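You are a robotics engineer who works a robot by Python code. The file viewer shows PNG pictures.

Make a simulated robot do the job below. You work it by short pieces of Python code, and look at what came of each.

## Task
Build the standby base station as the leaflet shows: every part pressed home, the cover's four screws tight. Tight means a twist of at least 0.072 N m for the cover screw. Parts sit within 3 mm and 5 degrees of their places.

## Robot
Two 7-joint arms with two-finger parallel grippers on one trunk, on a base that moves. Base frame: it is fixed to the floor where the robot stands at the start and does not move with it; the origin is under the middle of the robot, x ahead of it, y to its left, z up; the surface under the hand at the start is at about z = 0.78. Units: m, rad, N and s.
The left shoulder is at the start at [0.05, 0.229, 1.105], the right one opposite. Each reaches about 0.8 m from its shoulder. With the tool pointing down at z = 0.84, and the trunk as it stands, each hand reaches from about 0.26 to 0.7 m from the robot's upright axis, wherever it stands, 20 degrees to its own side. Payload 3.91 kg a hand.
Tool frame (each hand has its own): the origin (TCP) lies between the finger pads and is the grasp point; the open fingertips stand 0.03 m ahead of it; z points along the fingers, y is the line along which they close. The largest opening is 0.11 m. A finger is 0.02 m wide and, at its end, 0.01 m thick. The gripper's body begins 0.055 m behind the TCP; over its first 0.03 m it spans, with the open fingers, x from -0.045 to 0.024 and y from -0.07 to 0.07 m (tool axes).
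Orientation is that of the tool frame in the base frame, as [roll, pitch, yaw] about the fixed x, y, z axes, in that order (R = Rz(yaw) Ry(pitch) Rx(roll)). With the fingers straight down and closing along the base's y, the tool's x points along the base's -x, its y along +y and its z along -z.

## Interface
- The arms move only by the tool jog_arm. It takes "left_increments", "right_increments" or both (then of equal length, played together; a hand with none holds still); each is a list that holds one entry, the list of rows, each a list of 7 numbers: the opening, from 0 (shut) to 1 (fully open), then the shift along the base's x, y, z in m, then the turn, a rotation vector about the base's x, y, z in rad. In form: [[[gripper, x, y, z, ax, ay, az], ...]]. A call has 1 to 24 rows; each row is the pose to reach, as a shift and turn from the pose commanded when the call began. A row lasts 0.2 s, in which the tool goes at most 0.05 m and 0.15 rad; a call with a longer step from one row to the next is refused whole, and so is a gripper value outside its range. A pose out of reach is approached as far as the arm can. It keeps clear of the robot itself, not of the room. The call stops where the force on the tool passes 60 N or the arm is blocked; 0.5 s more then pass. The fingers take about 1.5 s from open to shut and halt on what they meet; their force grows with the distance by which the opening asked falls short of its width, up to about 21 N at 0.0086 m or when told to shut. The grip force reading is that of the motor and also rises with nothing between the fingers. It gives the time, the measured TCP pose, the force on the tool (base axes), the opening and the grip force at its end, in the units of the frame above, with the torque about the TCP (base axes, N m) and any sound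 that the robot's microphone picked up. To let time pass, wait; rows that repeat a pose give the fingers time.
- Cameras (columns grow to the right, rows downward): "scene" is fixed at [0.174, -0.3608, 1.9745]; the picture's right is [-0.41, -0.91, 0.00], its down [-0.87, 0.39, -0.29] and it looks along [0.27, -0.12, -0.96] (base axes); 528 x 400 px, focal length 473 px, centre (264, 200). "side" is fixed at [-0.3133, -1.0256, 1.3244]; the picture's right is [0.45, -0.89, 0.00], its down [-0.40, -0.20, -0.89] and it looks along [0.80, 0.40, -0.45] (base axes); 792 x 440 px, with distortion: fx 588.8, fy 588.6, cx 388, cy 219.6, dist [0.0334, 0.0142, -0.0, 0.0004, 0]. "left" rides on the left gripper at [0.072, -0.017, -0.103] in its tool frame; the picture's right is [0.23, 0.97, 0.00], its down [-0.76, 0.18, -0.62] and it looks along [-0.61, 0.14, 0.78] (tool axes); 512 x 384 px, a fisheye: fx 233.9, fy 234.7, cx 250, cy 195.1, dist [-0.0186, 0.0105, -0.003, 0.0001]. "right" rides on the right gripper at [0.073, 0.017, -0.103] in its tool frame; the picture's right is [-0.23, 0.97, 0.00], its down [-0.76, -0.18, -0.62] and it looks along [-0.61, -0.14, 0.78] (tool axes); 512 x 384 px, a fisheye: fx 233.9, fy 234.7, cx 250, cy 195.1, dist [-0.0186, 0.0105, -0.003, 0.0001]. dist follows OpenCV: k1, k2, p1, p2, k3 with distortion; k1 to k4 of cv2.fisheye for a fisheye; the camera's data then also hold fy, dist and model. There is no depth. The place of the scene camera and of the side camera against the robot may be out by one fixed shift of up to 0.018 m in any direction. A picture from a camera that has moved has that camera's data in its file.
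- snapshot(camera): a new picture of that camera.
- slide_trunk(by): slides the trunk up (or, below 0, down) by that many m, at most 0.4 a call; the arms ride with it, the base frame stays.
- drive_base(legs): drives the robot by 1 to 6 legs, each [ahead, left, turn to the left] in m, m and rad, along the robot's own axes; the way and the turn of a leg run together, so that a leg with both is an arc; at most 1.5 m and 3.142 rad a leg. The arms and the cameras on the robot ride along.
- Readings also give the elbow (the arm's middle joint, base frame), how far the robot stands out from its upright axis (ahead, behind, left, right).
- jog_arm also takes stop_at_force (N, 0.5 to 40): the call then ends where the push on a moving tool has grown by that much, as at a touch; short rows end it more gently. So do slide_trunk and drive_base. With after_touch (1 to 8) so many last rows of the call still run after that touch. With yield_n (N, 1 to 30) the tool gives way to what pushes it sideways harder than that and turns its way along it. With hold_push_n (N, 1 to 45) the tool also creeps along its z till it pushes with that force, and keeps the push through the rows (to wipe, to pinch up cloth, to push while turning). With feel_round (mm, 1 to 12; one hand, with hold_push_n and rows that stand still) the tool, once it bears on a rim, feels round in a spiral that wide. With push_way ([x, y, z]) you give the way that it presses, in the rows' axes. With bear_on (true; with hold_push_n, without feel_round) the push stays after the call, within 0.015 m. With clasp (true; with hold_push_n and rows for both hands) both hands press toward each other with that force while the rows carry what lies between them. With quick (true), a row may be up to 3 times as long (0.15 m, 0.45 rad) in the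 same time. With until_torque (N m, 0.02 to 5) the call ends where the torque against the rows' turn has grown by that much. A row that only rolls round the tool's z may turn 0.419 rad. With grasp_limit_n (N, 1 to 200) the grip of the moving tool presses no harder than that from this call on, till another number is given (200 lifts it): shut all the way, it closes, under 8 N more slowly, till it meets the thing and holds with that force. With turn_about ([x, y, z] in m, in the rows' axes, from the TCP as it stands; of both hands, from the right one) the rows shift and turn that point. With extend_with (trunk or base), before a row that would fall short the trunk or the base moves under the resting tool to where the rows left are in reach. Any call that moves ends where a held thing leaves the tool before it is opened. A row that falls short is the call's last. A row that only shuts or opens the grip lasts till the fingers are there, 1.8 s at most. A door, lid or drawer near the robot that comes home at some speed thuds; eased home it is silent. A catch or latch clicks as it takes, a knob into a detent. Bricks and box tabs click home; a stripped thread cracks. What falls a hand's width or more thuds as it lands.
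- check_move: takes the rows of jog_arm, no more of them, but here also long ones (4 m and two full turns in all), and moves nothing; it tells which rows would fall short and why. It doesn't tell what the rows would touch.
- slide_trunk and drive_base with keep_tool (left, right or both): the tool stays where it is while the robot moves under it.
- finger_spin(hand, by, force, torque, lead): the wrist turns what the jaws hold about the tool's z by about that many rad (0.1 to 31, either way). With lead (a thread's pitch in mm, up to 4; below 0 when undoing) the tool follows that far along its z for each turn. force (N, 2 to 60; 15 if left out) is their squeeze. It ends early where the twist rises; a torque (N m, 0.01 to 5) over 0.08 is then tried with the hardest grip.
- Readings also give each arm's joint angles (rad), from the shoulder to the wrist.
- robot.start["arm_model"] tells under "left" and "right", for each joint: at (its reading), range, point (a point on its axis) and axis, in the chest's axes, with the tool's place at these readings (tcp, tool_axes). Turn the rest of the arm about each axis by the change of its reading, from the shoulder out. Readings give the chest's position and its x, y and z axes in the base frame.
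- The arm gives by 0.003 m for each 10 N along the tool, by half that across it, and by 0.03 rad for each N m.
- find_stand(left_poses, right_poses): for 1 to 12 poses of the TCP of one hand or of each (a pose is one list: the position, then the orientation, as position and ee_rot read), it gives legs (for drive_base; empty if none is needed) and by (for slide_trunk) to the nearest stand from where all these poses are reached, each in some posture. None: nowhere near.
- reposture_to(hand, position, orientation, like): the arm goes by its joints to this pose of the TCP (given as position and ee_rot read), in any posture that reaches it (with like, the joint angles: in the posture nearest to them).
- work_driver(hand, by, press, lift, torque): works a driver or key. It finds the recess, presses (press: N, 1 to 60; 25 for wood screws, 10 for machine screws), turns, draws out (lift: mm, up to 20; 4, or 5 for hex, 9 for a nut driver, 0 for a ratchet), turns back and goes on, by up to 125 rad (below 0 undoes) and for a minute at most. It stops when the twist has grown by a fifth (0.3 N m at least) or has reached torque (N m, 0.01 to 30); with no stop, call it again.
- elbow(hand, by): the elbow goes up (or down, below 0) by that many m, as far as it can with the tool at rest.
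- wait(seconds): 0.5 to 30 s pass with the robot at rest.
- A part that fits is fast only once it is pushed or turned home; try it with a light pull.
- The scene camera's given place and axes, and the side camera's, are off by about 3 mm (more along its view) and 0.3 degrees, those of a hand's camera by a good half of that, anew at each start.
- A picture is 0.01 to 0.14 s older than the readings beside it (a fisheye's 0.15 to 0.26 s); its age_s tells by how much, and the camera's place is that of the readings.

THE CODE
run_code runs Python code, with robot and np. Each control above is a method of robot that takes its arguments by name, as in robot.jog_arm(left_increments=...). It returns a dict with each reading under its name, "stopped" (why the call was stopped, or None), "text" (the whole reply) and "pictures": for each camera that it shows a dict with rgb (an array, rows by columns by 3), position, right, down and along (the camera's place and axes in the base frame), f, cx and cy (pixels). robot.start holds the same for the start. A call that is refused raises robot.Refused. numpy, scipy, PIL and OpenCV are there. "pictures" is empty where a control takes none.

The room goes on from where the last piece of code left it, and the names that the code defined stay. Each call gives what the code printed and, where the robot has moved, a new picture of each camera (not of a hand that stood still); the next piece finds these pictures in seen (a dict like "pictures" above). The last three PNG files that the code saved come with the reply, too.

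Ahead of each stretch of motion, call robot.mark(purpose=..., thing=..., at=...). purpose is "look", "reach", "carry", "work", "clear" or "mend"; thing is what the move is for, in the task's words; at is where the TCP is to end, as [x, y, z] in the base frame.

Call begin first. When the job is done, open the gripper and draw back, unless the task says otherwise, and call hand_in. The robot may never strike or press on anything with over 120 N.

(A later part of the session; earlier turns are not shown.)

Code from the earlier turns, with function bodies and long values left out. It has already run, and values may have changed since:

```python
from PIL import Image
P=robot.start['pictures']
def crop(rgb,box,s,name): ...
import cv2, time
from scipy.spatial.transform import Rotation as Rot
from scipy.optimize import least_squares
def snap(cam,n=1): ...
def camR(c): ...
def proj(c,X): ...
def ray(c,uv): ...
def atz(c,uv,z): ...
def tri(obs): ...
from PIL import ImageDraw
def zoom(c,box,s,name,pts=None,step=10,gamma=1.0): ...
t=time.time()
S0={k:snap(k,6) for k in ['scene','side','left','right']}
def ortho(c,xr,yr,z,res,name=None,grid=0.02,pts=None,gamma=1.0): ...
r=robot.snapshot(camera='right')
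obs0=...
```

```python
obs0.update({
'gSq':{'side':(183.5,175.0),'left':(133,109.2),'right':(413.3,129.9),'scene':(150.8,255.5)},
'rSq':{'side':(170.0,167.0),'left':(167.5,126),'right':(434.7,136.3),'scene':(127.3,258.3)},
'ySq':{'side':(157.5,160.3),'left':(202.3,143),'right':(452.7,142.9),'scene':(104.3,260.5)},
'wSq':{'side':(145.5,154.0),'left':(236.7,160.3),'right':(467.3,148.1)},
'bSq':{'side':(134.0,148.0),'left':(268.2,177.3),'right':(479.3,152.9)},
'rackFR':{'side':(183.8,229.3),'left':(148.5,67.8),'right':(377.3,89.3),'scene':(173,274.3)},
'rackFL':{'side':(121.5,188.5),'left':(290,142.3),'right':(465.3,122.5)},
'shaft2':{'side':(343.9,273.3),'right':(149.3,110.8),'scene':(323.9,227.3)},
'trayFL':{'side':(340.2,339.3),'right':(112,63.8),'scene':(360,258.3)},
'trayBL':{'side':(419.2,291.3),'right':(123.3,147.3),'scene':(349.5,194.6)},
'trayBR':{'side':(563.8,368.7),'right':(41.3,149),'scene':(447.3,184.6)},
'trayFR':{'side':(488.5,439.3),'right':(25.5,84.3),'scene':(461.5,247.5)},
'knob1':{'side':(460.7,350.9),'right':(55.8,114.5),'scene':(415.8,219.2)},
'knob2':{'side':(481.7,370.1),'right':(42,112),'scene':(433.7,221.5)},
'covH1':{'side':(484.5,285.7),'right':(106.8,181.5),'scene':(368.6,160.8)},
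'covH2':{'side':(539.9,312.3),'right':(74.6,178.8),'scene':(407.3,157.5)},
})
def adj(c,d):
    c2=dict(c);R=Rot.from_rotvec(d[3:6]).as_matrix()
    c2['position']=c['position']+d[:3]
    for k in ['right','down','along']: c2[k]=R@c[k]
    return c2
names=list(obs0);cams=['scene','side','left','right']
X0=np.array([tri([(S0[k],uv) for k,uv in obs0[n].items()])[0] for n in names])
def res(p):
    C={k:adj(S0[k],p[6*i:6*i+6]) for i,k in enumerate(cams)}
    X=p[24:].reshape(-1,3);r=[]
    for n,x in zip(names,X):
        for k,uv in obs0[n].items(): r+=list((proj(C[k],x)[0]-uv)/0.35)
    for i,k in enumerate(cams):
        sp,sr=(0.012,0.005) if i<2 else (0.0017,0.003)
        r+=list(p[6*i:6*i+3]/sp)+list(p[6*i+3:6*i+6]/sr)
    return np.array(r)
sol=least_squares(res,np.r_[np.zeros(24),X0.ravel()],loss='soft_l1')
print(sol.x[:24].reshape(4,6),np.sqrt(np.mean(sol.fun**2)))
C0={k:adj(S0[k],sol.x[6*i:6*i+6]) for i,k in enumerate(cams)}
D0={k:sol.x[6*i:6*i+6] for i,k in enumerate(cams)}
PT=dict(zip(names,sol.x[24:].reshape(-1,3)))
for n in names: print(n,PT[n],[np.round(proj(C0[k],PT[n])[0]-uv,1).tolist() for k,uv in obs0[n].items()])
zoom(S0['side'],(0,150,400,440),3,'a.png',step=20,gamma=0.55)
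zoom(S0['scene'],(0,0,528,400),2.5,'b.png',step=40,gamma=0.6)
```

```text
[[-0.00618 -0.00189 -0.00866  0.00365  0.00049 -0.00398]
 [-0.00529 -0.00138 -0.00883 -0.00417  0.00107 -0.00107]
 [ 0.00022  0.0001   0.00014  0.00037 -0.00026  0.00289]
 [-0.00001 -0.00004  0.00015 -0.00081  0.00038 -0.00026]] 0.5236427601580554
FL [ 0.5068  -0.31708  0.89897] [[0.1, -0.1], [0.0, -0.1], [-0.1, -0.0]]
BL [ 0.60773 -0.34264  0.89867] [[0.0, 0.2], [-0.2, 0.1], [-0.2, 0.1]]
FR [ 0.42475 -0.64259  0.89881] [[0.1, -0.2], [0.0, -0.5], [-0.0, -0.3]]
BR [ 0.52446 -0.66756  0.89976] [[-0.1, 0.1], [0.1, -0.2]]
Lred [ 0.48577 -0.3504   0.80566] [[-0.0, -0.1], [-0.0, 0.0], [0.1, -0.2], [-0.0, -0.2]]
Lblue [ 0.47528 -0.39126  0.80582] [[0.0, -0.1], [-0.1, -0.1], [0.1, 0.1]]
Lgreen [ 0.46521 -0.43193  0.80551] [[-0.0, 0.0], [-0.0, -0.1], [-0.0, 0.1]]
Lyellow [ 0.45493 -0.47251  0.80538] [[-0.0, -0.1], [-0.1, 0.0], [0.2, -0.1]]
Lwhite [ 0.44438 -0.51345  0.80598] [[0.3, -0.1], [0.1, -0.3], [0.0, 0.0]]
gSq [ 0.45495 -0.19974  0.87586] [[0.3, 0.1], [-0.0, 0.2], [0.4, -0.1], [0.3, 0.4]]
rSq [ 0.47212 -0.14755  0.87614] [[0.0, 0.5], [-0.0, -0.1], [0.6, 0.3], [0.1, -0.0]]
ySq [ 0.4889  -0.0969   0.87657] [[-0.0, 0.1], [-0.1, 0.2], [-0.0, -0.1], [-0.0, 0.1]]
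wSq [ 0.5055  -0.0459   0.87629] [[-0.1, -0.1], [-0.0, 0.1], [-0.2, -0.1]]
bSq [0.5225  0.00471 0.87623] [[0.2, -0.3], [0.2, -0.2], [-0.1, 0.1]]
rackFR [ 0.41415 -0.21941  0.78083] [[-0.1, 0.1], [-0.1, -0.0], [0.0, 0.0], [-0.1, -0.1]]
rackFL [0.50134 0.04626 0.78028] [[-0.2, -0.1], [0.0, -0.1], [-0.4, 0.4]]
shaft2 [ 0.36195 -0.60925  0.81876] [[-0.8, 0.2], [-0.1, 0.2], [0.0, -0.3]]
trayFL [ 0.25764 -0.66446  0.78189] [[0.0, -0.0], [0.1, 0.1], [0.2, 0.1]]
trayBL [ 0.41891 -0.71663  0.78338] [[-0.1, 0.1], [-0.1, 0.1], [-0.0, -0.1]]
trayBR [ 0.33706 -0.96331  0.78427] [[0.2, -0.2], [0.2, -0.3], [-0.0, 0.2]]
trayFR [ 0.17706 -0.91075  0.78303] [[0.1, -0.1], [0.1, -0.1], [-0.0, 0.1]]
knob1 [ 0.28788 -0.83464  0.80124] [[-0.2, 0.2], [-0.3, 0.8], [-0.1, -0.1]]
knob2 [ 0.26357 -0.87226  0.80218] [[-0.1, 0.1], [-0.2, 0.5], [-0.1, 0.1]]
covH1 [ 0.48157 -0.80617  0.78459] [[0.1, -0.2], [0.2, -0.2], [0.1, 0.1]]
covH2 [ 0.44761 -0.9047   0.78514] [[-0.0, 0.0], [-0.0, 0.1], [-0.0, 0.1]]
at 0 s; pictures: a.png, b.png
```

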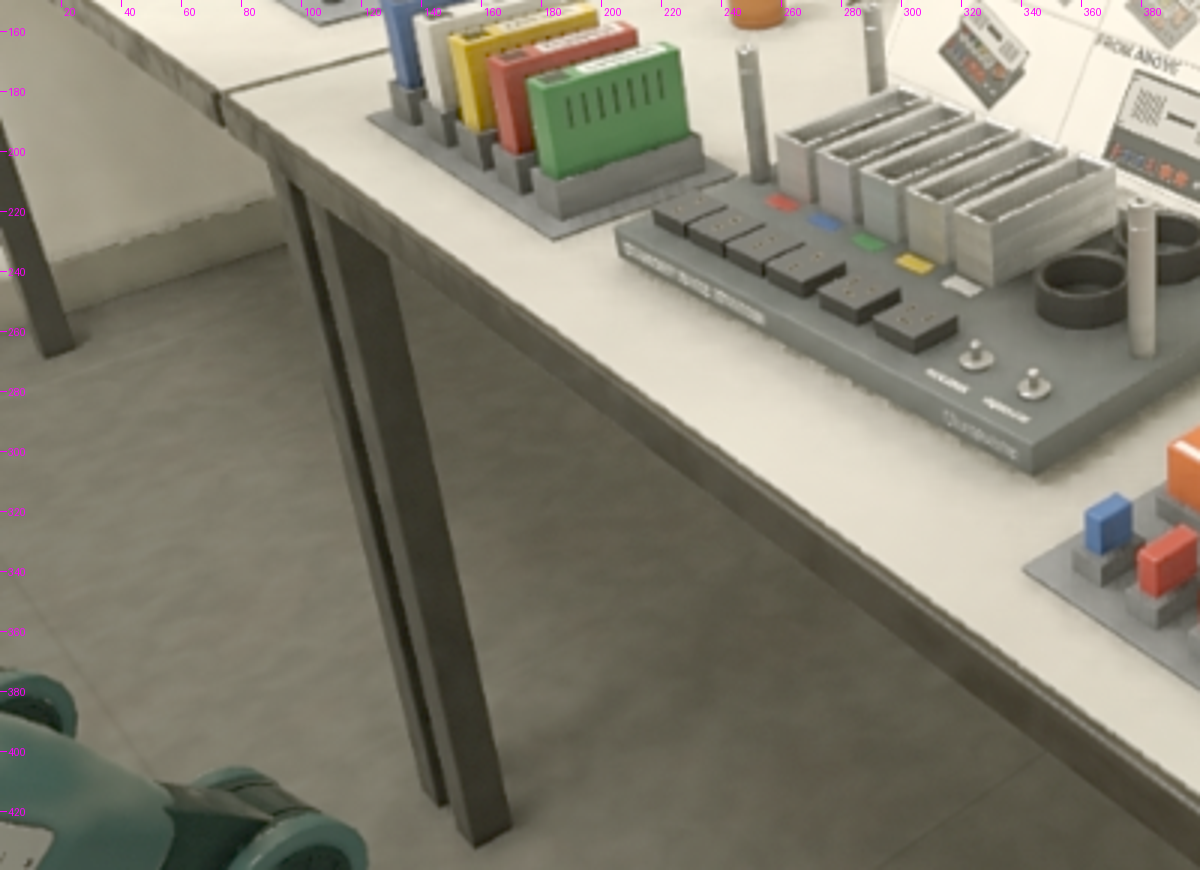

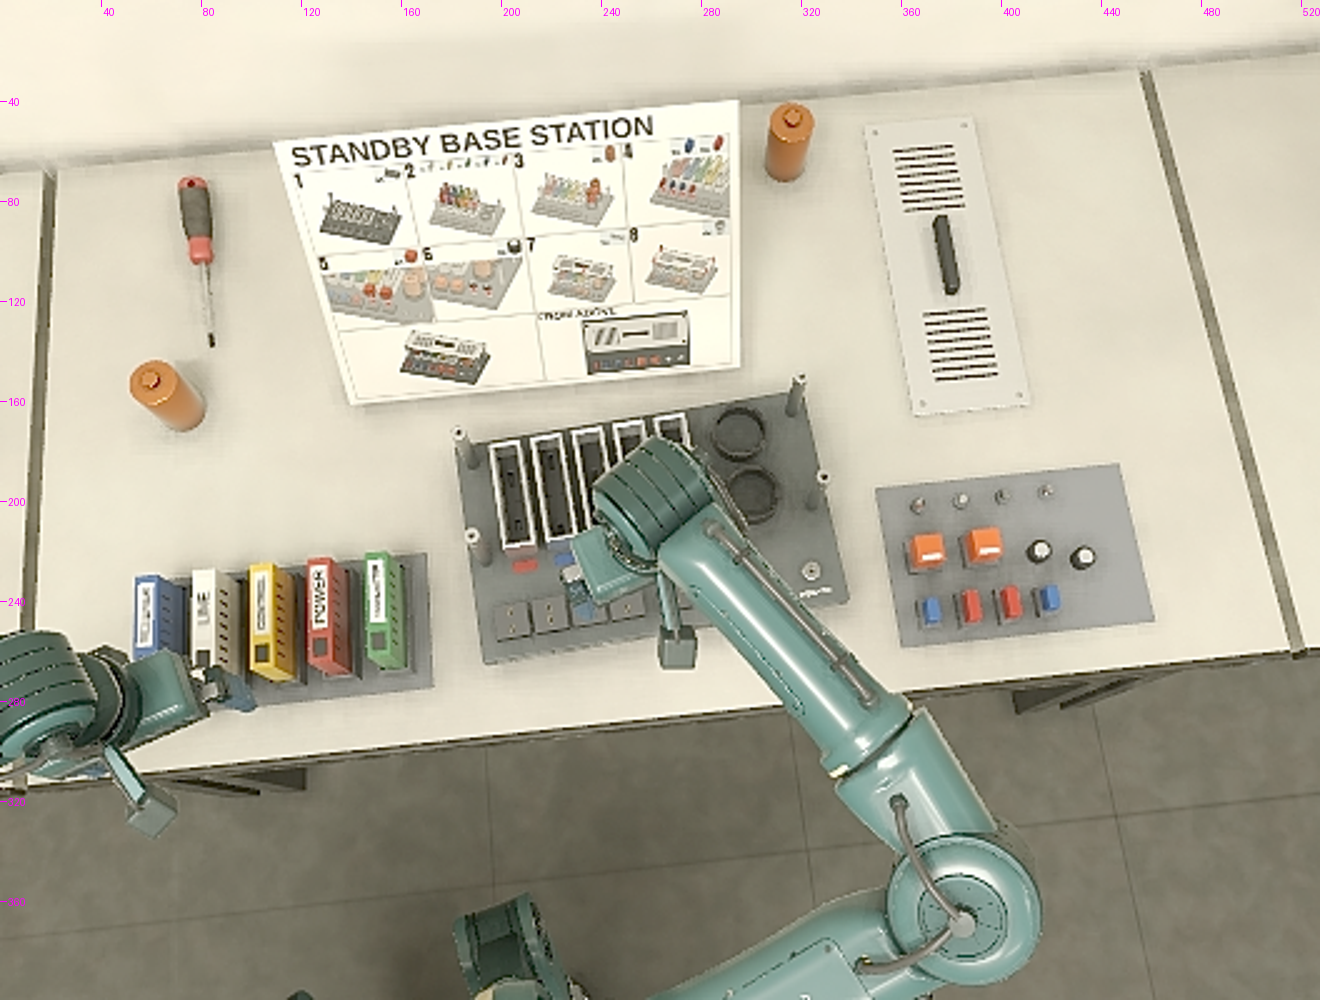

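```python
sc=C0['scene'];sd=C0['side']
def px(x,y,box0,s): return (x/s+box0[0]-0.5,y/s+box0[1]-0.5)
e1=atz(sc,px(20,787,(0,0),2.5),0.78);e2=atz(sc,px(1298,650,(0,0),2.5),0.78)
print(e1,e2,np.degrees(np.arctan2(e1[0]-e2[0],e1[1]-e2[1])))
TY=-np.arctan2(e1[0]-e2[0],e1[1]-e2[1])
def Rz(a): return Rot.from_euler('z',a).as_matrix()
def T(p): return Rz(-TY)@np.array(p,float)
def TI(p): return Rz(TY)@np.array(p,float)
print('edge',T(e1),T(e2))
print('back',T(atz(sc,px(52,172,(0,0),2.5),0.78)),T(atz(sc,px(1146,72,(0,0),2.5),0.78)))
print('legs',T(atz(sd,px(478,846,(0,150),3),0)),T(atz(sd,px(512,826,(0,150),3),0)),T(atz(sc,px(303,790,(0,0),2.5),0)),T(atz(sc,px(1016,713,(0,0),2.5),0)))
print('wheel',atz(sc,px(528,895,(0,0),2.5),0.08),atz(sc,px(457,918,(0,0),2.5),0.08))
cL,_=tri([(sc,px(122,408,(30,50),4)),(sd,px(557,53,(110,110),4))]);print('cellL',cL,T(cL),_)
cR,_=tri([(sc,px(794,116,(0,0),2.5)),(sd,px(385,103,(460,150),5))]);print('cellR',cR,T(cR),_)
tip,_=tri([(sc,px(219,353,(30,50),4)),(sd,px(692,165,(110,110),4))]);print('tip',tip,T(tip),_)
butt=atz(sc,px(188,84,(30,50),4),0.797);print('butt',butt,T(butt),np.linalg.norm(butt-tip))
for n,a,b in [('h1',px(125,681,(460,150),5),px(922,403,(0,0),2.5)),('h2',px(402,814,(460,150),5),px(1019,395,(0,0),2.5)),('h3',px(636,355,(460,150),5),px(875,132,(0,0),2.5)),('h4',px(894,443,(460,150),5),px(962,125,(0,0),2.5)),('hdlF',px(477,542,(460,150),5),px(953,287,(0,0),2.5)),('hdlB',px(604,462,(460,150),5),px(940,217,(0,0),2.5))]:
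    x,_=tri([(sd,a),(sc,b)]);print(n,x,T(x),_); PT['cov'+n]=x
for n,a,b in [('leafTL',px(224,70,(290,40),5),px(55,160,(100,30),6)),('leafTR',px(961,225,(290,40),5),px(1174,61,(100,30),6)),('leafBR',px(670,975,(290,40),5),px(1177,702,(100,30),6))]:
    x,_=tri([(sd,a),(sc,b)]);print(n,x,T(x),_); PT[n]=x
for n in PT: print(n,T(PT[n]))
```

```text
[0.48841 0.18498 0.78   ] [ 0.09198 -1.02782  0.78   ] 18.100993065048577
edge [0.40677 0.32757 0.78   ] [ 0.40677 -0.94838  0.78   ]
back [1.09726 0.32655 0.78   ] [ 1.09481 -0.94918  0.78   ]
legs [0.44715 0.27086 0.     ] [0.48154 0.27115 0.     ] [0.44215 0.27887 0.     ] [ 0.44218 -0.89165  0.     ]
wheel [ 0.20688 -0.1526   0.08   ] [ 0.22018 -0.0425   0.08   ]
cellL [ 0.79983 -0.0812   0.86747] [0.78547 0.17131 0.86747] [0.00047355014951135473, 0.0004453988005939799]
cellR [ 0.80849 -0.8015   0.8701 ] [ 1.0175  -0.51064  0.8701 ] [0.0010592900008484299, 0.001055228044222406]
tip [ 0.86047 -0.1317   0.7825 ] [0.8588  0.14216 0.7825 ] [0.0004238661239176314, 0.00039041325188781035]
butt [ 1.05828 -0.17816  0.797  ] [1.06126 0.15946 0.797  ] 0.2037125186790567
h1 [ 0.48287 -0.80573  0.78341] [ 0.70931 -0.61583  0.78341] [0.00015309054901158612, 0.0001729921327065436]
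h2 [ 0.44818 -0.90454  0.78473] [ 0.70703 -0.72053  0.78473] [9.925393603939422e-05, 0.0001199963740307154]
h3 [ 0.80183 -0.91265  0.78407] [ 1.0457  -0.61836  0.78407] [0.0001676832364004617, 0.0001875217812274451]
h4 [ 0.77028 -1.01061  0.78287] [ 1.04615 -0.72127  0.78287] [0.0012165035800656646, 0.0012185975506729346]
hdlF [ 0.58385 -0.89311  0.80564] [ 0.83244 -0.66751  0.80564] [0.0019214691852390954, 0.001922857808223299]
hdlB [ 0.6658  -0.92093  0.80362] [ 0.91898 -0.6685   0.80362] [0.001259556473876105, 0.0012618027886204242]
leafTL [ 0.87536 -0.29335  1.0434 ] [ 0.92318 -0.00686  1.0434 ] [0.00107388019603231, 0.0010823231917188915]
leafTR [ 0.74151 -0.69382  1.04562] [ 0.92038 -0.42911  1.04562] [0.00015522578774808813, 0.00018122462699340336]
leafBR [ 0.59975 -0.64588  0.78404] [ 0.77074 -0.42758  0.78404] [7.896225096518943e-05, 0.00013034932796961507]
FL [ 0.58023 -0.14393  0.89897]
BL [ 0.68411 -0.13687  0.89867]
FR [ 0.60338 -0.47882  0.89881]
BR [ 0.70591 -0.47157  0.89976]
Lred [ 0.57059 -0.18213  0.80566]
Lblue [ 0.57332 -0.22423  0.80582]
Lgreen [ 0.57638 -0.26602  0.80551]
Lyellow [ 0.57922 -0.30778  0.80538]
Lwhite [ 0.58192 -0.34997  0.80598]
gSq [ 0.49449 -0.0485   0.87586]
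rSq [0.4946  0.00644 0.87614]
ySq [0.49481 0.05979 0.87657]
wSq [0.49474 0.11343 0.87629]
bSq [0.49518 0.16682 0.87623]
rackFR [ 0.46182 -0.07988  0.78083]
rackFL [0.46215 0.19974 0.78028]
shaft2 [ 0.53332 -0.46665  0.81876]
trayFL [ 0.45133 -0.55153  0.78189]
trayBL [ 0.62083 -0.55101  0.78338]
trayBR [ 0.61967 -0.81092  0.78427]
trayFR [ 0.45126 -0.81067  0.78303]
knob1 [ 0.53295 -0.70389  0.80124]
knob2 [ 0.52153 -0.7472   0.80218]
covH1 [ 0.70821 -0.61666  0.78459]
covH2 [ 0.70654 -0.72085  0.78514]
covh1 [ 0.70931 -0.61583  0.78341]
covh2 [ 0.70703 -0.72053  0.78473]
covh3 [ 1.0457  -0.61836  0.78407]
covh4 [ 1.04615 -0.72127  0.78287]
covhdlF [ 0.83244 -0.66751  0.80564]
covhdlB [ 0.91898 -0.6685   0.80362]
leafTL [ 0.92318 -0.00686  1.0434 ]
leafTR [ 0.92038 -0.42911  1.04562]
leafBR [ 0.77074 -0.42758  0.78404]
at 0 s; pictures: none, as the robot has not moved
```

```python
DOWN=np.diag([-1.,1,-1])
def Rt(yaw=0,tilt=0,roll=0):
    "tool orientation; yaw (deg) in table frame, tilt = fingers forward, roll about forward axis"
    return Rz(TY+np.radians(yaw))@Rot.from_euler('y',-np.radians(tilt)).as_matrix()@Rot.from_euler('x',np.radians(roll)).as_matrix()@DOWN
LAST=robot.start
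def meas(h,r=None):
    r=r or LAST
    return np.array(r[h+'_position'],float),Rot.from_euler('xyz',r[h+'_ee_rot']).as_matrix()
def rv(R): return Rot.from_matrix(R).as_rotvec()
def check(h,poses,stand=None):
    "poses: list of (p_world,R); stand=(u,v,heading_deg in table frame) emulated"
    p0,R0=meas(h);rows=[]
    x,y,th=LAST['robot x, y, heading']
    for p,R in poses:
        if stand is not None:
            s=TI([stand[0],stand[1],0]);M=Rz(th)@Rz(-(TY+np.radians(stand[2])))
            p=M@(p-s)+np.array([x,y,0]);R=M@R
        rows.append([0.5,*(p-p0),*rv(R@R0.T)])
    return robot.check_move(**{h+'_increments':[rows]})['text']
st=(0.15,-0.30,0)
print(check('left',[(TI(p),R) for p,R in [((0.66,-0.15,1.0),Rt(0,40)),((0.535,0.167,1.0),Rt()),((0.535,0.167,0.88),Rt()),((0.535,-0.05,0.88),Rt()),((0.65,-0.345,1.0),Rt(4)),((0.65,-0.345,0.88),Rt(4)),((0.64,-0.18,0.88),Rt(4)),((0.785,0.171,0.87),Rt(20,0))]],st))
st=(0.27,-0.30,0)
print(check('left',[(TI(p),R) for p,R in [((0.785,0.171,0.87),Rt(4,0)),((0.785,0.171,1.02),Rt(4,0)),((0.685,-0.43,1.0),Rt(4)),((0.685,-0.43,0.88),Rt(4)),((0.9,0.155,0.95),Rt(0,40)),((1.0,0.155,0.82),Rt(0,45))]],st))
print(check('right',[(TI(p),R) for p,R in [((0.9,-0.55,0.97),Rt(0,30)),((1.017,-0.51,0.85),Rt(0,40)),((0.615,-0.43,1.0),Rt(4,40)),((0.615,-0.43,0.87),Rt(4,40)),((0.875,-0.668,0.83),Rt(0,0)),((0.645,-0.308,0.95),Rt(90,0))]],st))
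print(robot.find_stand(right_poses=[[*TI((1.017,-0.51,0.87)),*Rot.from_matrix(Rt()).as_euler('xyz')]])['text'])
print(robot.find_stand(left_poses=[[*TI((1.0,0.155,0.81)),*Rot.from_matrix(Rt()).as_euler('xyz')]])['text'])
```

```text
left hand would fall short: row 8 (row 8: joint 7 at its end (1 is at the shoulder); short by 0.034 m and 0.017 rad; no clear posture reaches the last pose from here; it does with the base 0.1 m ahead and 0.0 to the left; it does with the tool turned by [0.175, -0.489, 0.0] rad about the base axes; with extend_with the robot looks for a place from which the rows are in reach)
left hand would fall short: row 6 (row 6: joint 7 at its end (1 is at the shoulder); short by 0.072 m and 0.035 rad; another posture of the arm reaches the last pose; with extend_with the robot looks for a place from which the rows are in reach)
right hand would fall short: row 2, 3, 4, 5, 6 (row 2: joint 1, 2 at its end (1 is at the shoulder); short by 0.145 m and 0.157 rad; the last pose is in reach with the trunk moved by 0.15 m; with extend_with the robot looks for a place from which the rows are in reach)
legs: None
by: None
legs: None
by: None
at 0 s; pictures: scene, side
```

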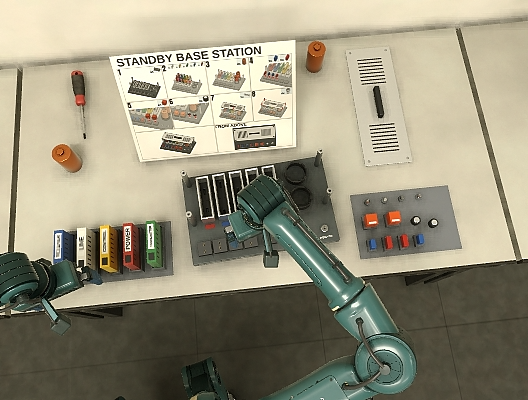

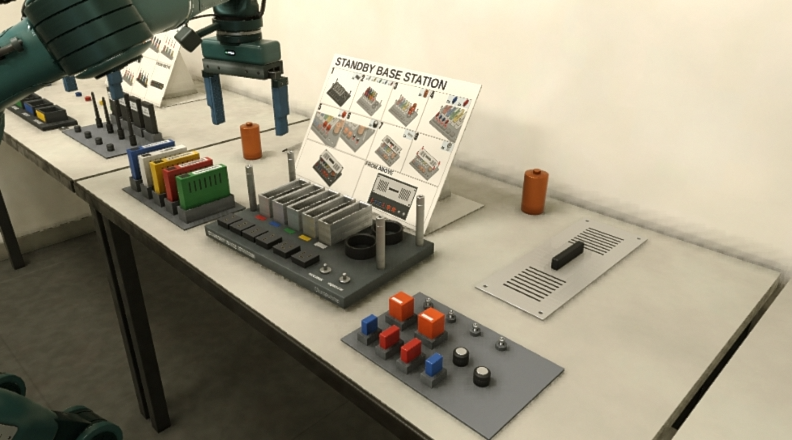

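```python
AM=robot.start['arm_model']
def fk(h,q,full=False):
    m=AM[h];R=np.eye(3);t=np.zeros(3);pts=[]
    for i in range(7):
        a=np.array(m['axis'][i]);a/=np.linalg.norm(a);p=np.array(m['point'][i])
        pts.append(R@p+t)
        Ri=Rot.from_rotvec(a*(q[i]-m['at'][i])).as_matrix()
        t=R@(p-Ri@p)+t;R=R@Ri
    P_=R@np.array(m['tcp'])+t;RR=R@np.array(m['tool_axes']).T
    u,s,vt=np.linalg.svd(RR);RR=u@vt
    return (P_,RR,np.array(pts)) if full else (P_,RR)
def ik(h,p,R,q0,w=0.002):
    rg=np.array(AM[h]['range']);q0=np.clip(q0,rg[:,0]+0.051,rg[:,1]-0.051)
    def f(q):
        P_,RR=fk(h,q);return np.r_[P_-p,0.3*rv(RR@R.T),w*(q-q0)]
    s=least_squares(f,q0,bounds=(rg[:,0]+0.05,rg[:,1]-0.05))
    return s.x,np.linalg.norm(s.fun[:6])
def to_chest(pT,R,stand,cz=1.105):
    M=Rz(-np.radians(stand[2]))
    return M@(np.array(pT)-[stand[0],stand[1],cz]),M@Rz(-TY)@R
for h in ['left','right']:
    print(h,fk(h,np.zeros(7),True))
def chain(h,stand,L,q,cz=1.105):
    for pT,R in L:
        p,RR=to_chest(pT,R,stand,cz);q,e=ik(h,p,RR,q)
        print(h,pT,np.round(q,2),'err %.3f'%e,'elbow',np.round(fk(h,q,True)[2][3],2))
    return q
qL=np.array(AM['left']['at']);qR=np.array(AM['right']['at'])
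chain('left',(0.15,-0.3,0),[((0.66,-0.15,1.0),Rt(0,40)),((0.535,0.167,1.0),Rt()),((0.535,0.167,0.88),Rt()),((0.535,-0.05,0.88),Rt()),((0.65,-0.345,1.0),Rt(4)),((0.65,-0.345,0.88),Rt(4)),((0.64,-0.18,0.88),Rt(4)),((0.785,0.171,0.87),Rt(4,20))],qL)
chain('right',(0.27,-0.3,0),[((0.75,-0.6,1.0),Rt(0,20)),((0.9,-0.55,0.97),Rt(0,30)),((1.017,-0.51,0.85),Rt(0,40)),((0.615,-0.43,1.0),Rt(4,40)),((0.615,-0.43,0.87),Rt(4,40)),((0.875,-0.668,0.83),Rt(0,0)),((0.645,-0.308,0.95),Rt(90,0))],qR)
```

```text
left (array([ 0.05012,  0.22882, -0.80004]), array([[-1.     ,  0.00031,  0.0002 ],
       [ 0.00031,  1.     , -0.00005],
       [-0.0002 , -0.00005, -1.     ]]), array([[ 0.05   ,  0.1646 ,  0.     ],
       [ 0.05   ,  0.229  ,  0.     ],
       [ 0.05004,  0.22899, -0.09305],
       [ 0.07007,  0.2289 , -0.31   ],
       [ 0.05014,  0.2289 , -0.40602],
       [ 0.0501 ,  0.22883, -0.61004],
       [ 0.05011,  0.22883, -0.66504]]))
right (array([ 0.04991, -0.229  , -0.79991]), array([[-1.     ,  0.00005, -0.00011],
       [ 0.00005,  1.     , -0.00004],
       [ 0.00011, -0.00004, -1.     ]]), array([[ 0.05   , -0.1646 ,  0.     ],
       [ 0.05   , -0.229  ,  0.     ],
       [ 0.04995, -0.22896, -0.09303],
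       [ 0.07   , -0.22896, -0.30995],
       [ 0.04991, -0.229  , -0.4059 ],
       [ 0.04987, -0.22899, -0.60991],
       [ 0.04985, -0.22899, -0.66491]]))
left (0.66, -0.15, 1.0) [ 1.7   0.78 -1.58  2.06 -2.13  1.41 -1.81] err 0.000 elbow [0.28 0.43 0.03]
left (0.535, 0.167, 1.0) [ 1.76  1.46 -1.51  1.76 -1.5   1.81 -2.84] err 0.000 elbow [0.1  0.54 0.01]
left (0.535, 0.167, 0.88) [ 1.56  1.49 -1.67  1.79 -1.6   1.46 -2.84] err 0.000 elbow [ 0.09  0.54 -0.  ]
left (0.535, -0.05, 0.88) [ 1.55  1.09 -1.67  2.1  -1.64  1.48 -2.12] err 0.000 elbow [ 0.21  0.49 -0.01]
left (0.65, -0.345, 1.0) [ 1.73  0.03 -1.53  1.15 -1.44  1.68 -1.94] err 0.000 elbow [0.36 0.22 0.05]
left (0.65, -0.345, 0.88) [ 1.54  0.04 -1.65  1.19 -1.57  1.49 -1.92] err 0.000 elbow [ 0.36  0.22 -0.01]
left (0.64, -0.18, 0.88) [ 1.56  0.54 -1.67  1.6  -1.58  1.47 -2.01] err 0.000 elbow [ 0.33  0.37 -0.  ]
left (0.785, 0.171, 0.87) [ 1.53  0.87 -1.72  0.95 -1.57  1.05 -2.95] err 0.015 elbow [ 0.26  0.45 -0.01]
right (0.75, -0.6, 1.0) [-0.56  2.29  0.5   1.94  1.83 -0.95  0.76] err 0.000 elbow [ 0.18 -0.46  0.17]
right (0.9, -0.55, 0.97) [-1.08  2.52  0.88  1.43  1.65 -0.86  0.79] err 0.000 elbow [ 0.29 -0.4   0.11]
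right (1.017, -0.51, 0.85) [-1.1   2.52  0.64  1.51  1.27 -0.41  1.17] err 0.136 elbow [ 0.29 -0.4   0.1 ]
right (0.615, -0.43, 1.0) [-0.83  2.52  1.11  2.46  1.29 -1.24  1.81] err 0.036 elbow [ 0.25 -0.4   0.17]
right (0.615, -0.43, 0.87) [-1.1   2.52  0.74  2.46  0.67 -1.1   2.05] err 0.044 elbow [ 0.29 -0.4   0.1 ]
right (0.875, -0.668, 0.83) [-1.1   2.52  0.42  1.26  2.31 -0.88  0.17] err 0.061 elbow [ 0.29 -0.4   0.1 ]
right (0.645, -0.308, 0.95) [-1.1   2.52  1.24  2.14  1.86 -1.19 -0.16] err 0.089 elbow [ 0.29 -0.4   0.11]
at 0 s; pictures: none, as the robot has not moved
```

```python
def show(r,h=None):
    hs=[h] if h else ['left','right']
    print('t',r['time'],'stopped:',r['stopped'])
    for k in hs:
        p,R=meas(k,r);e=Rot.from_matrix(Rz(-TY)@R@DOWN).as_euler('xyz',degrees=True)
        print(' ',k,'T',np.round(T(p),4),'roll,-tilt,yaw',np.round(e,2),'F',np.round(T(r[k+'_force']),1),'tq',r[k+'_ft_torque'],'w',r[k+'_gripper_width'],'g',r[k+'_grasp_force'],'q',np.round(r[k+'_joint angles'],2))
    std=('time','left_','right_','trunk travel','robot x','stands out','chest')
    for l in r['text'].split('\n'):
        if not l.startswith(std): print('   |',l)
def stand():
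    x,y,th=LAST['robot x, y, heading'];s=T([x,y,0]);return (s[0],s[1],np.degrees(th-TY))
def leg_to(u,v,hd,frm=None):
    if frm is None: x,y,th=LAST['robot x, y, heading']
    else: x,y,_=TI([frm[0],frm[1],0]);th=TY+np.radians(frm[2])
    g=TI([u,v,0]);d=(Rz(-th)@(g-[x,y,0]))[:2];a=TY+np.radians(hd)-th
    V=np.eye(2) if abs(a)<1e-4 else np.array([[np.sin(a),-(1-np.cos(a))],[1-np.cos(a),np.sin(a)]])/a
    return [*map(float,np.linalg.solve(V,d)),float(a)]
lg=leg_to(0.13,-0.28,0);print(lg)
robot.mark(purpose='reach',thing='the cards in their rack (stand square to the table)',at=[float(x) for x in TI((0.544,-0.328,1.056))])
LAST=robot.drive_base(legs=[lg]);show(LAST);print(stand(),LAST['stands out'])
```

```text
[0.08365476843478592, -0.2997149265240922, -0.3169219268657578]
t 3.4 stopped: None
  left T [ 0.5406 -0.3295  1.0558] roll,-tilt,yaw [ 0.03  0.   -0.38] F [-0.1  0.4  0. ] tq [0.01, -0.01, 0.0] w 0.1101 g 0.2 q [ 1.81  0.09 -1.41  1.47 -1.35  1.77 -1.72]
  right T [ 0.496  -0.7214  1.061 ] roll,-tilt,yaw [-0.02  0.   -0.5 ] F [0.2 0.3 0.7] tq [0.0, 0.02, -0.01] w 0.1102 g 0.1 q [-0.08  1.96  0.24  1.8   1.99 -1.63  0.3 ]
(np.float64(0.12530563035519823), np.float64(-0.2797112421789414), np.float64(-0.17636059962468262)) [0.458, 0.295, 0.296, 0.581]
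at 3 s; pictures: scene, right, left, side
```

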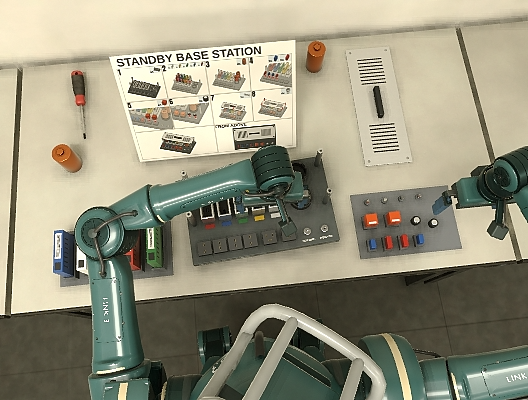

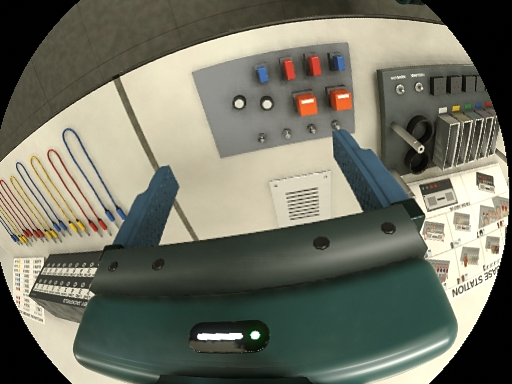

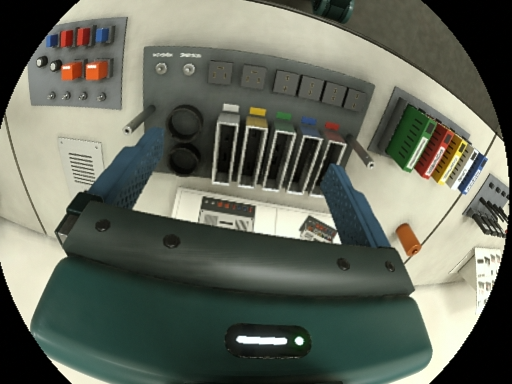

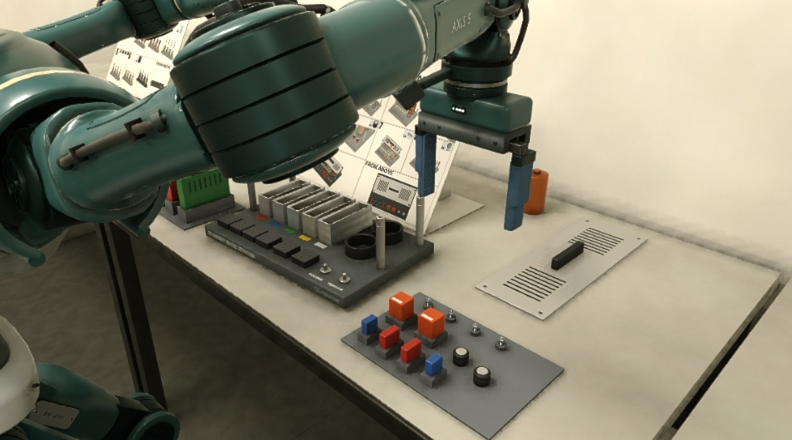

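```python
V={'scene0':S0['scene'],'side0':S0['side'],'L0':S0['left'],'R0':S0['right']}
for k,c in [('scene0','scene'),('side0','side'),('L0','left'),('R0','right')]: V[k]['cam']=c;V[k]['read']=robot.start
def view(name,cam,n=5):
    p=snap(cam,n);p['cam']=cam;p['read']={k:v for k,v in LAST.items() if k!='pictures'};V[name]=p;return p
view('L1','left');view('R1','right');view('scene1','scene',4)
def camrel(v):
    p,R=meas(v['cam'],v['read']);return R.T@(v['position']-p),rv(R.T@camR(v))
for k in ['L0','L1','R0','R1']: print(k,camrel(V[k]))
zoom(V['L1'],(130,30,390,210),5,'a.png',step=20,gamma=0.7)
zoom(V['R1'],(180,30,450,200),5,'b.png',step=20,gamma=0.8)
zoom(V['scene1'],(170,140,350,275),7,'c.png',step=20,gamma=0.7)
```

```text
L0 (array([ 0.07251, -0.01822, -0.10196]), array([-0.5686 , -0.44879,  1.28924]))
L1 (array([ 0.07215, -0.0172 , -0.10361]), array([-0.56713, -0.45261,  1.28986]))
R0 (array([ 0.07243,  0.01595, -0.10509]), array([-0.47866, -0.6033 ,  1.72068]))
R1 (array([ 0.07246,  0.0143 , -0.10481]), array([-0.48025, -0.60223,  1.72216]))
at 3 s; pictures: a.png, b.png, c.png
```

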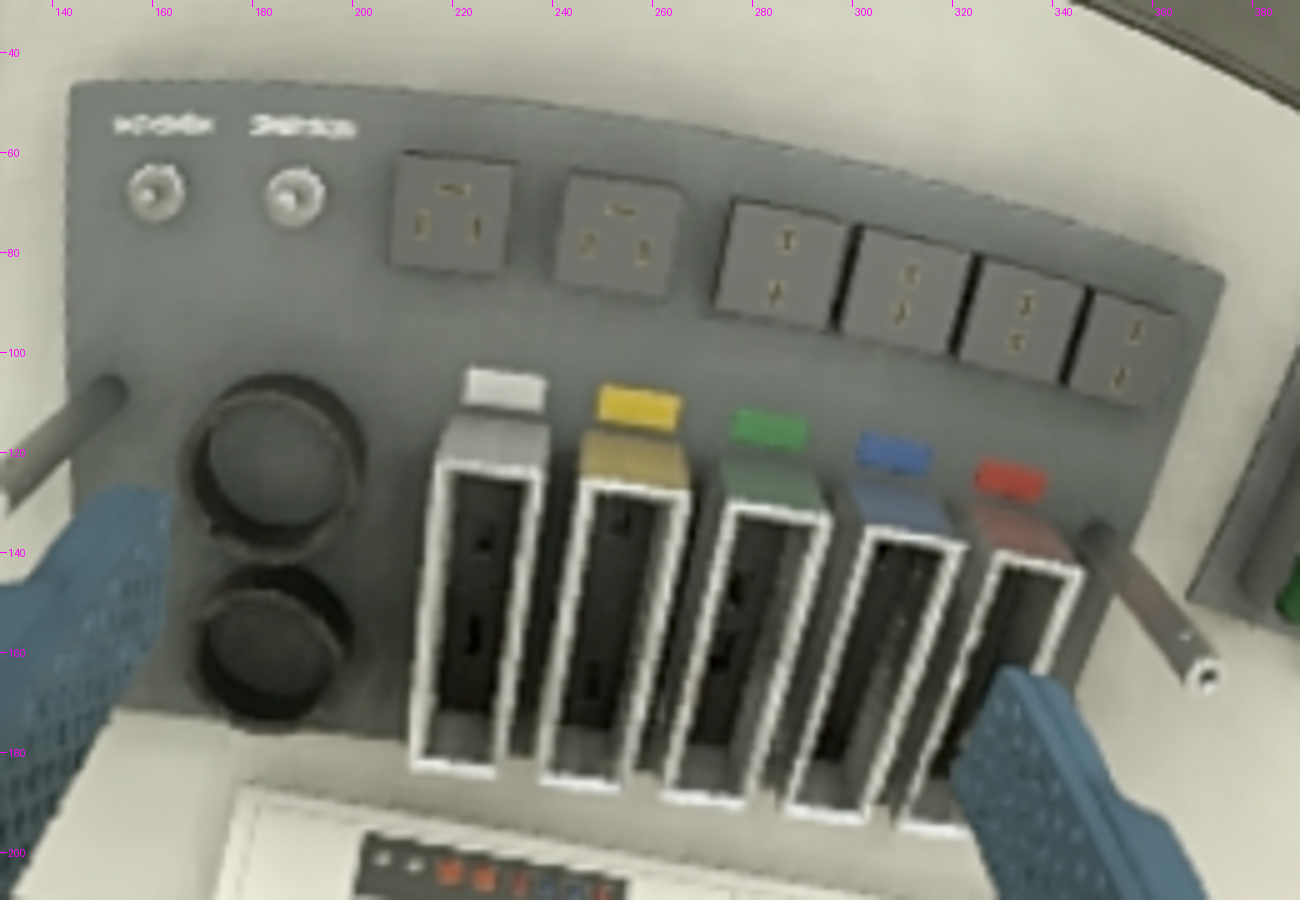

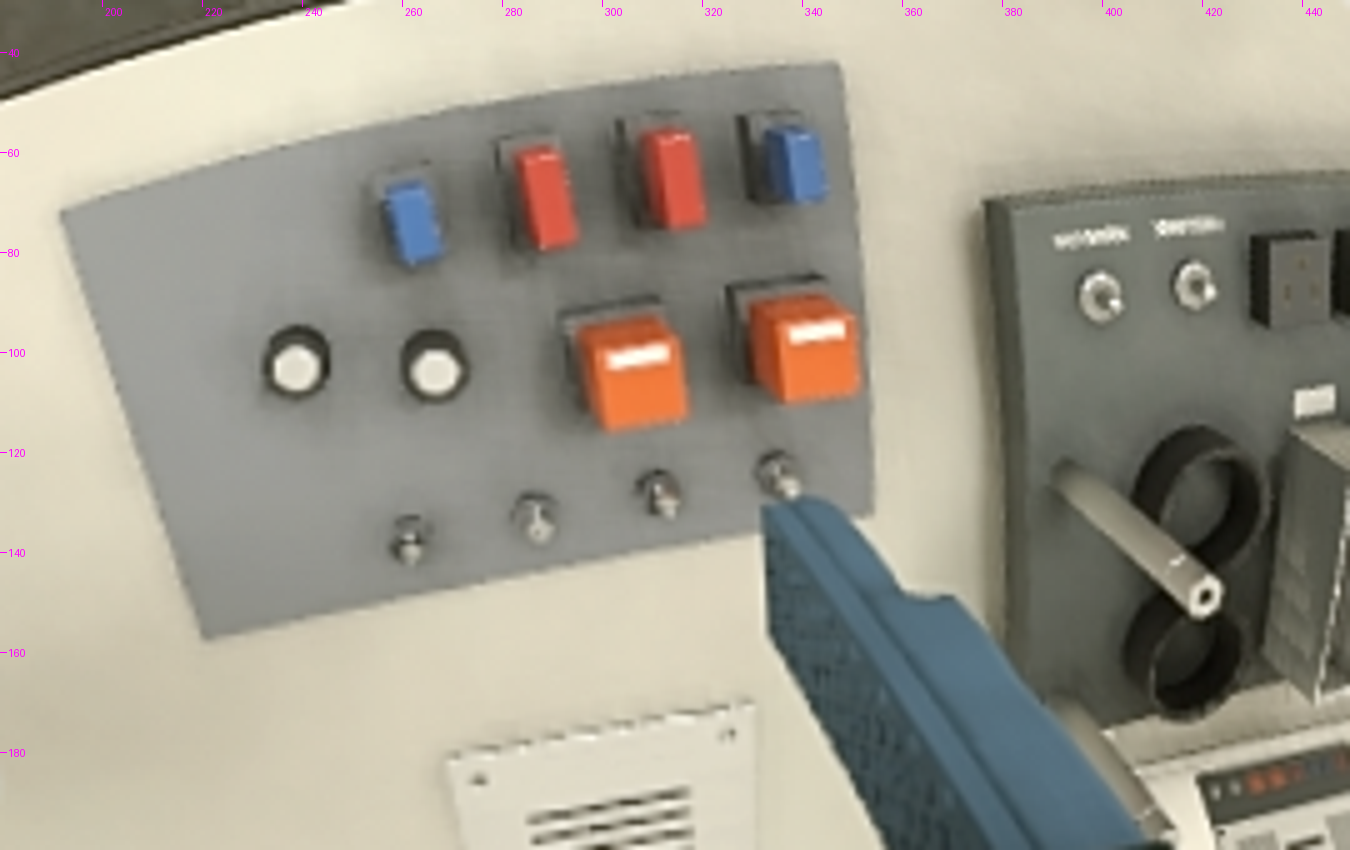

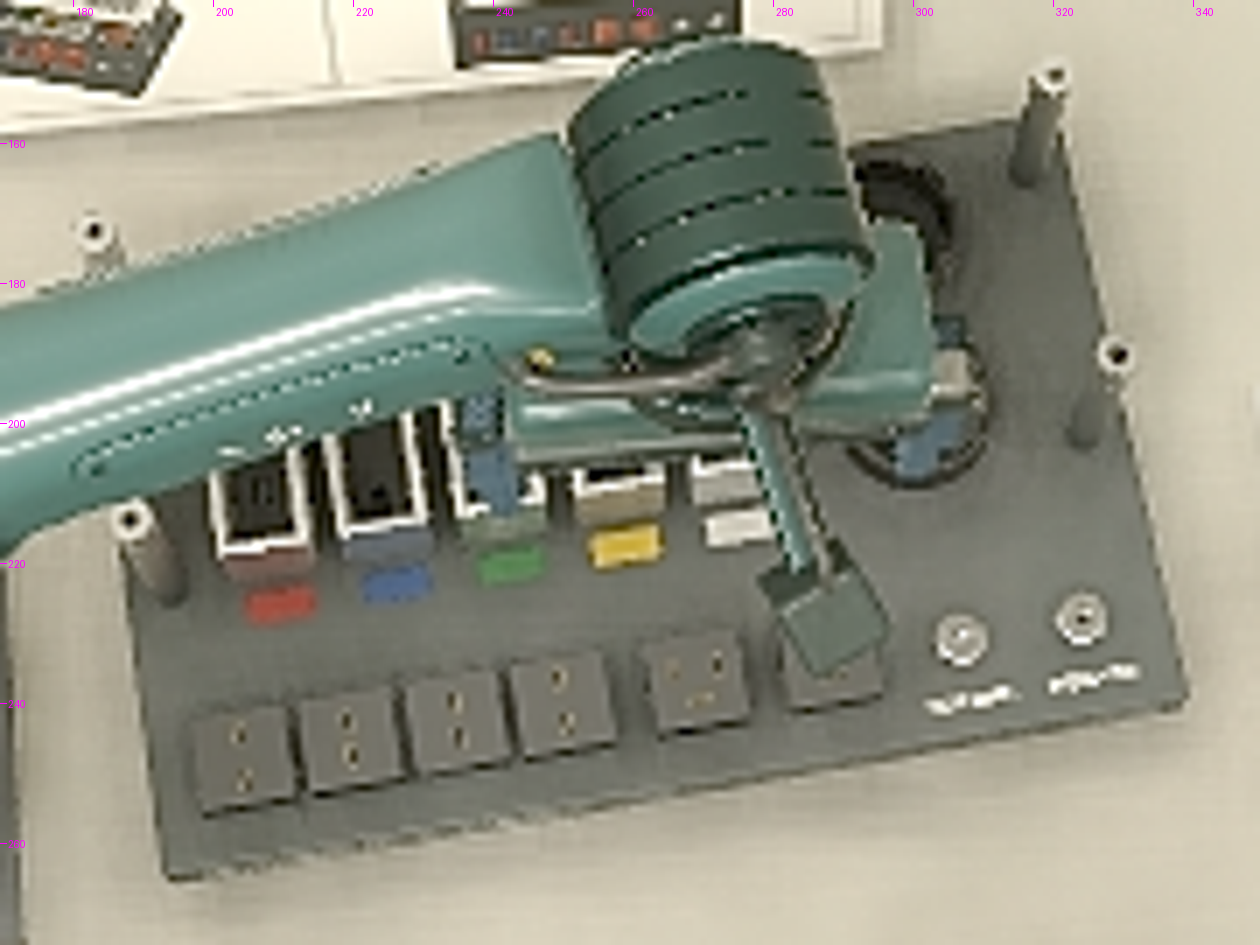

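```python
def leafview(c,ar,br,res,name):
    TL,TR,BR=PT['leafTL'],PT['leafTR'],PT['leafBR']
    ex=(TR-TL)/np.linalg.norm(TR-TL);ey=(BR-TR)/np.linalg.norm(BR-TR)
    A,B=np.meshgrid(np.arange(*ar,res),np.arange(*br,res))
    uv=proj(c,TL+A.reshape(-1,1)*ex+B.reshape(-1,1)*ey).astype(np.float32)
    im=cv2.remap(c['rgb'],uv[:,0].reshape(A.shape),uv[:,1].reshape(A.shape),cv2.INTER_LANCZOS4)
    Image.fromarray(im).save(name)
leafview(C0['scene'],(0,0.425),(0,0.305),0.0003,'a.png')
leafview(C0['side'],(0,0.425),(0,0.305),0.0003,'b.png')
```

```text
at 3 s; pictures: a.png, b.png
```

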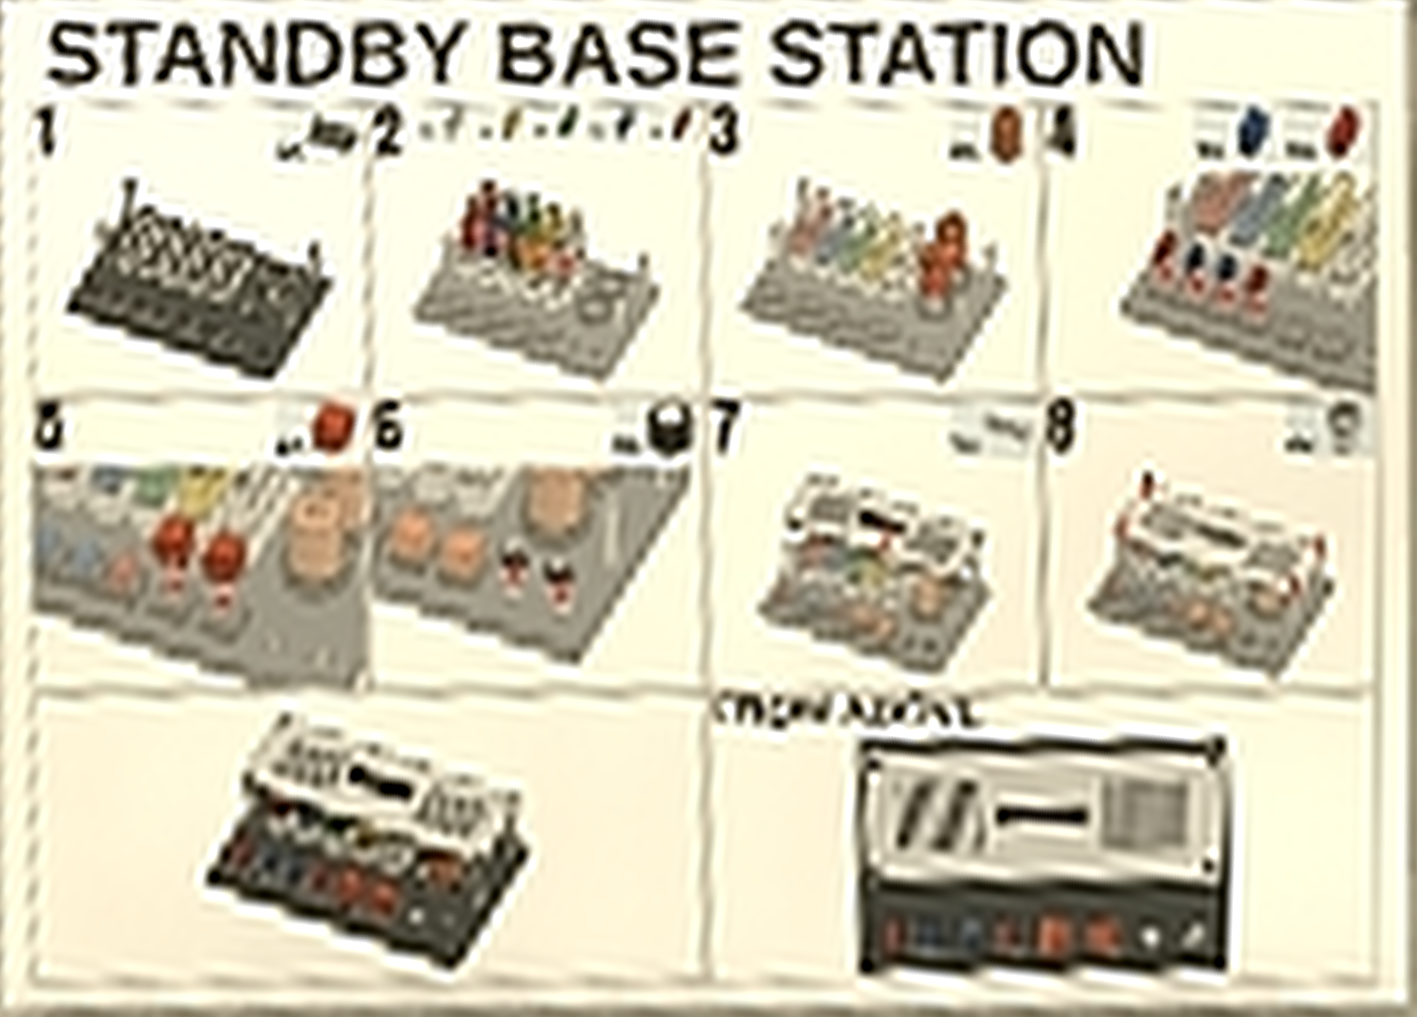

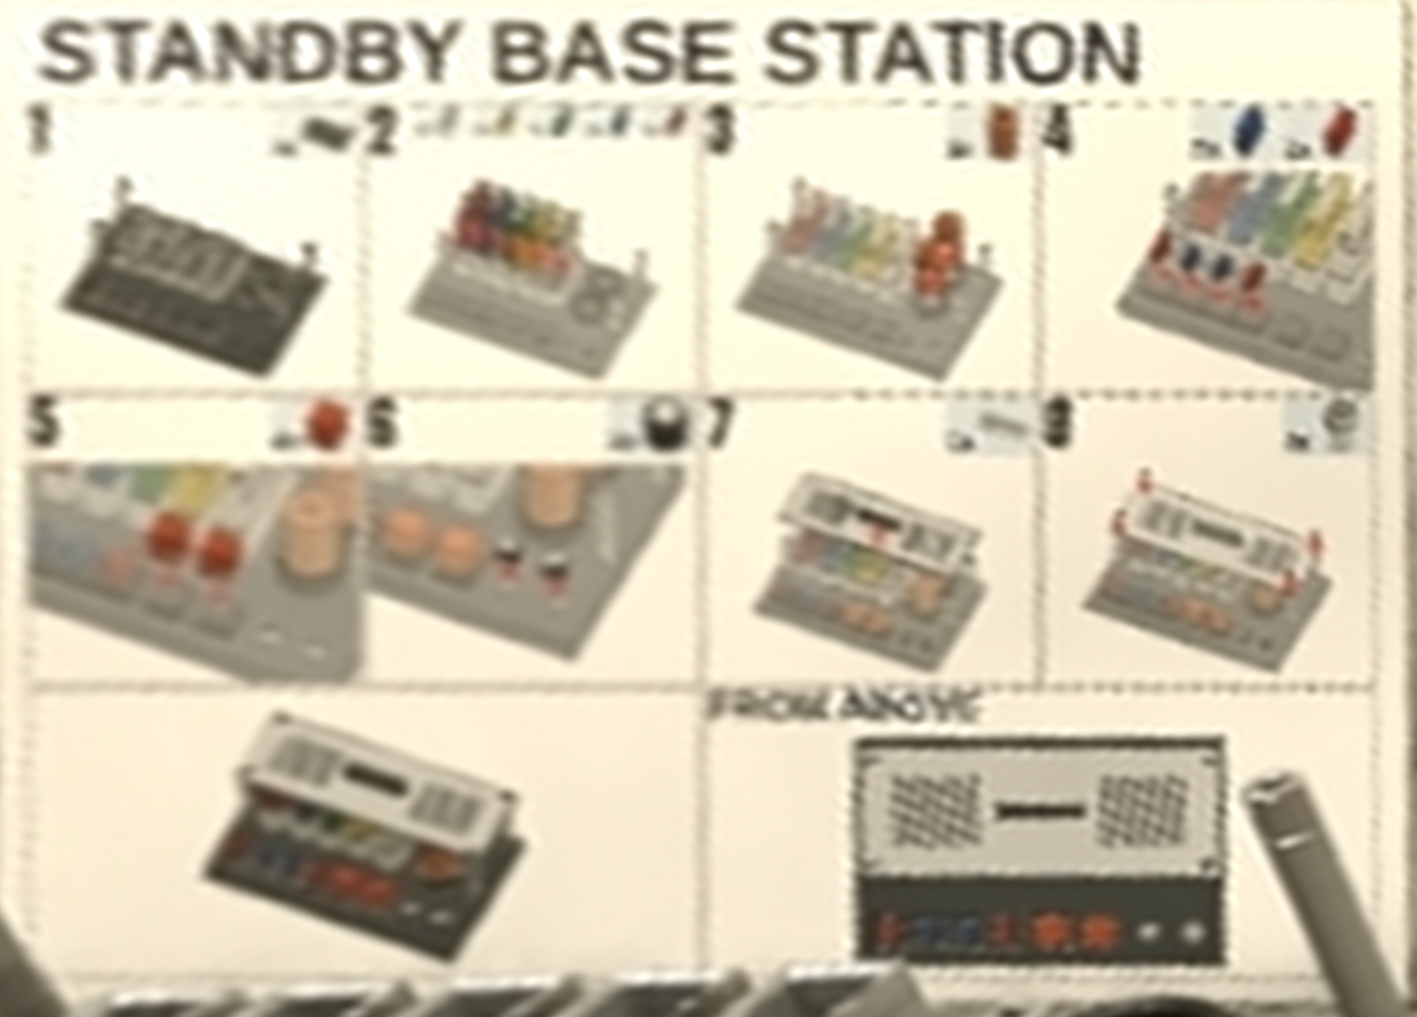

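```python
view('side1','side',6)
c1=adj(V['side1'],D0['side']);c2=adj(V['scene1'],D0['scene'])
leafview(C0['side'],(0.32,0.42),(0.03,0.12),0.00015,'a.png');a=np.array(Image.open('a.png'))
cc=dict(C0['scene']);cc['rgb']=((V['scene1']['rgb'].astype(float)+S0['scene']['rgb'])/2).astype(np.uint8)
leafview(cc,(0.32,0.42),(0.03,0.12),0.00015,'a.png');b=np.array(Image.open('a.png'))
Image.fromarray(np.hstack([a,b])).save('a.png')
leafview(adj(V['R1'],D0['right']),(0,0.425),(0,0.305),0.0003,'b.png')
```

```text
at 3 s; pictures: a.png, b.png
```

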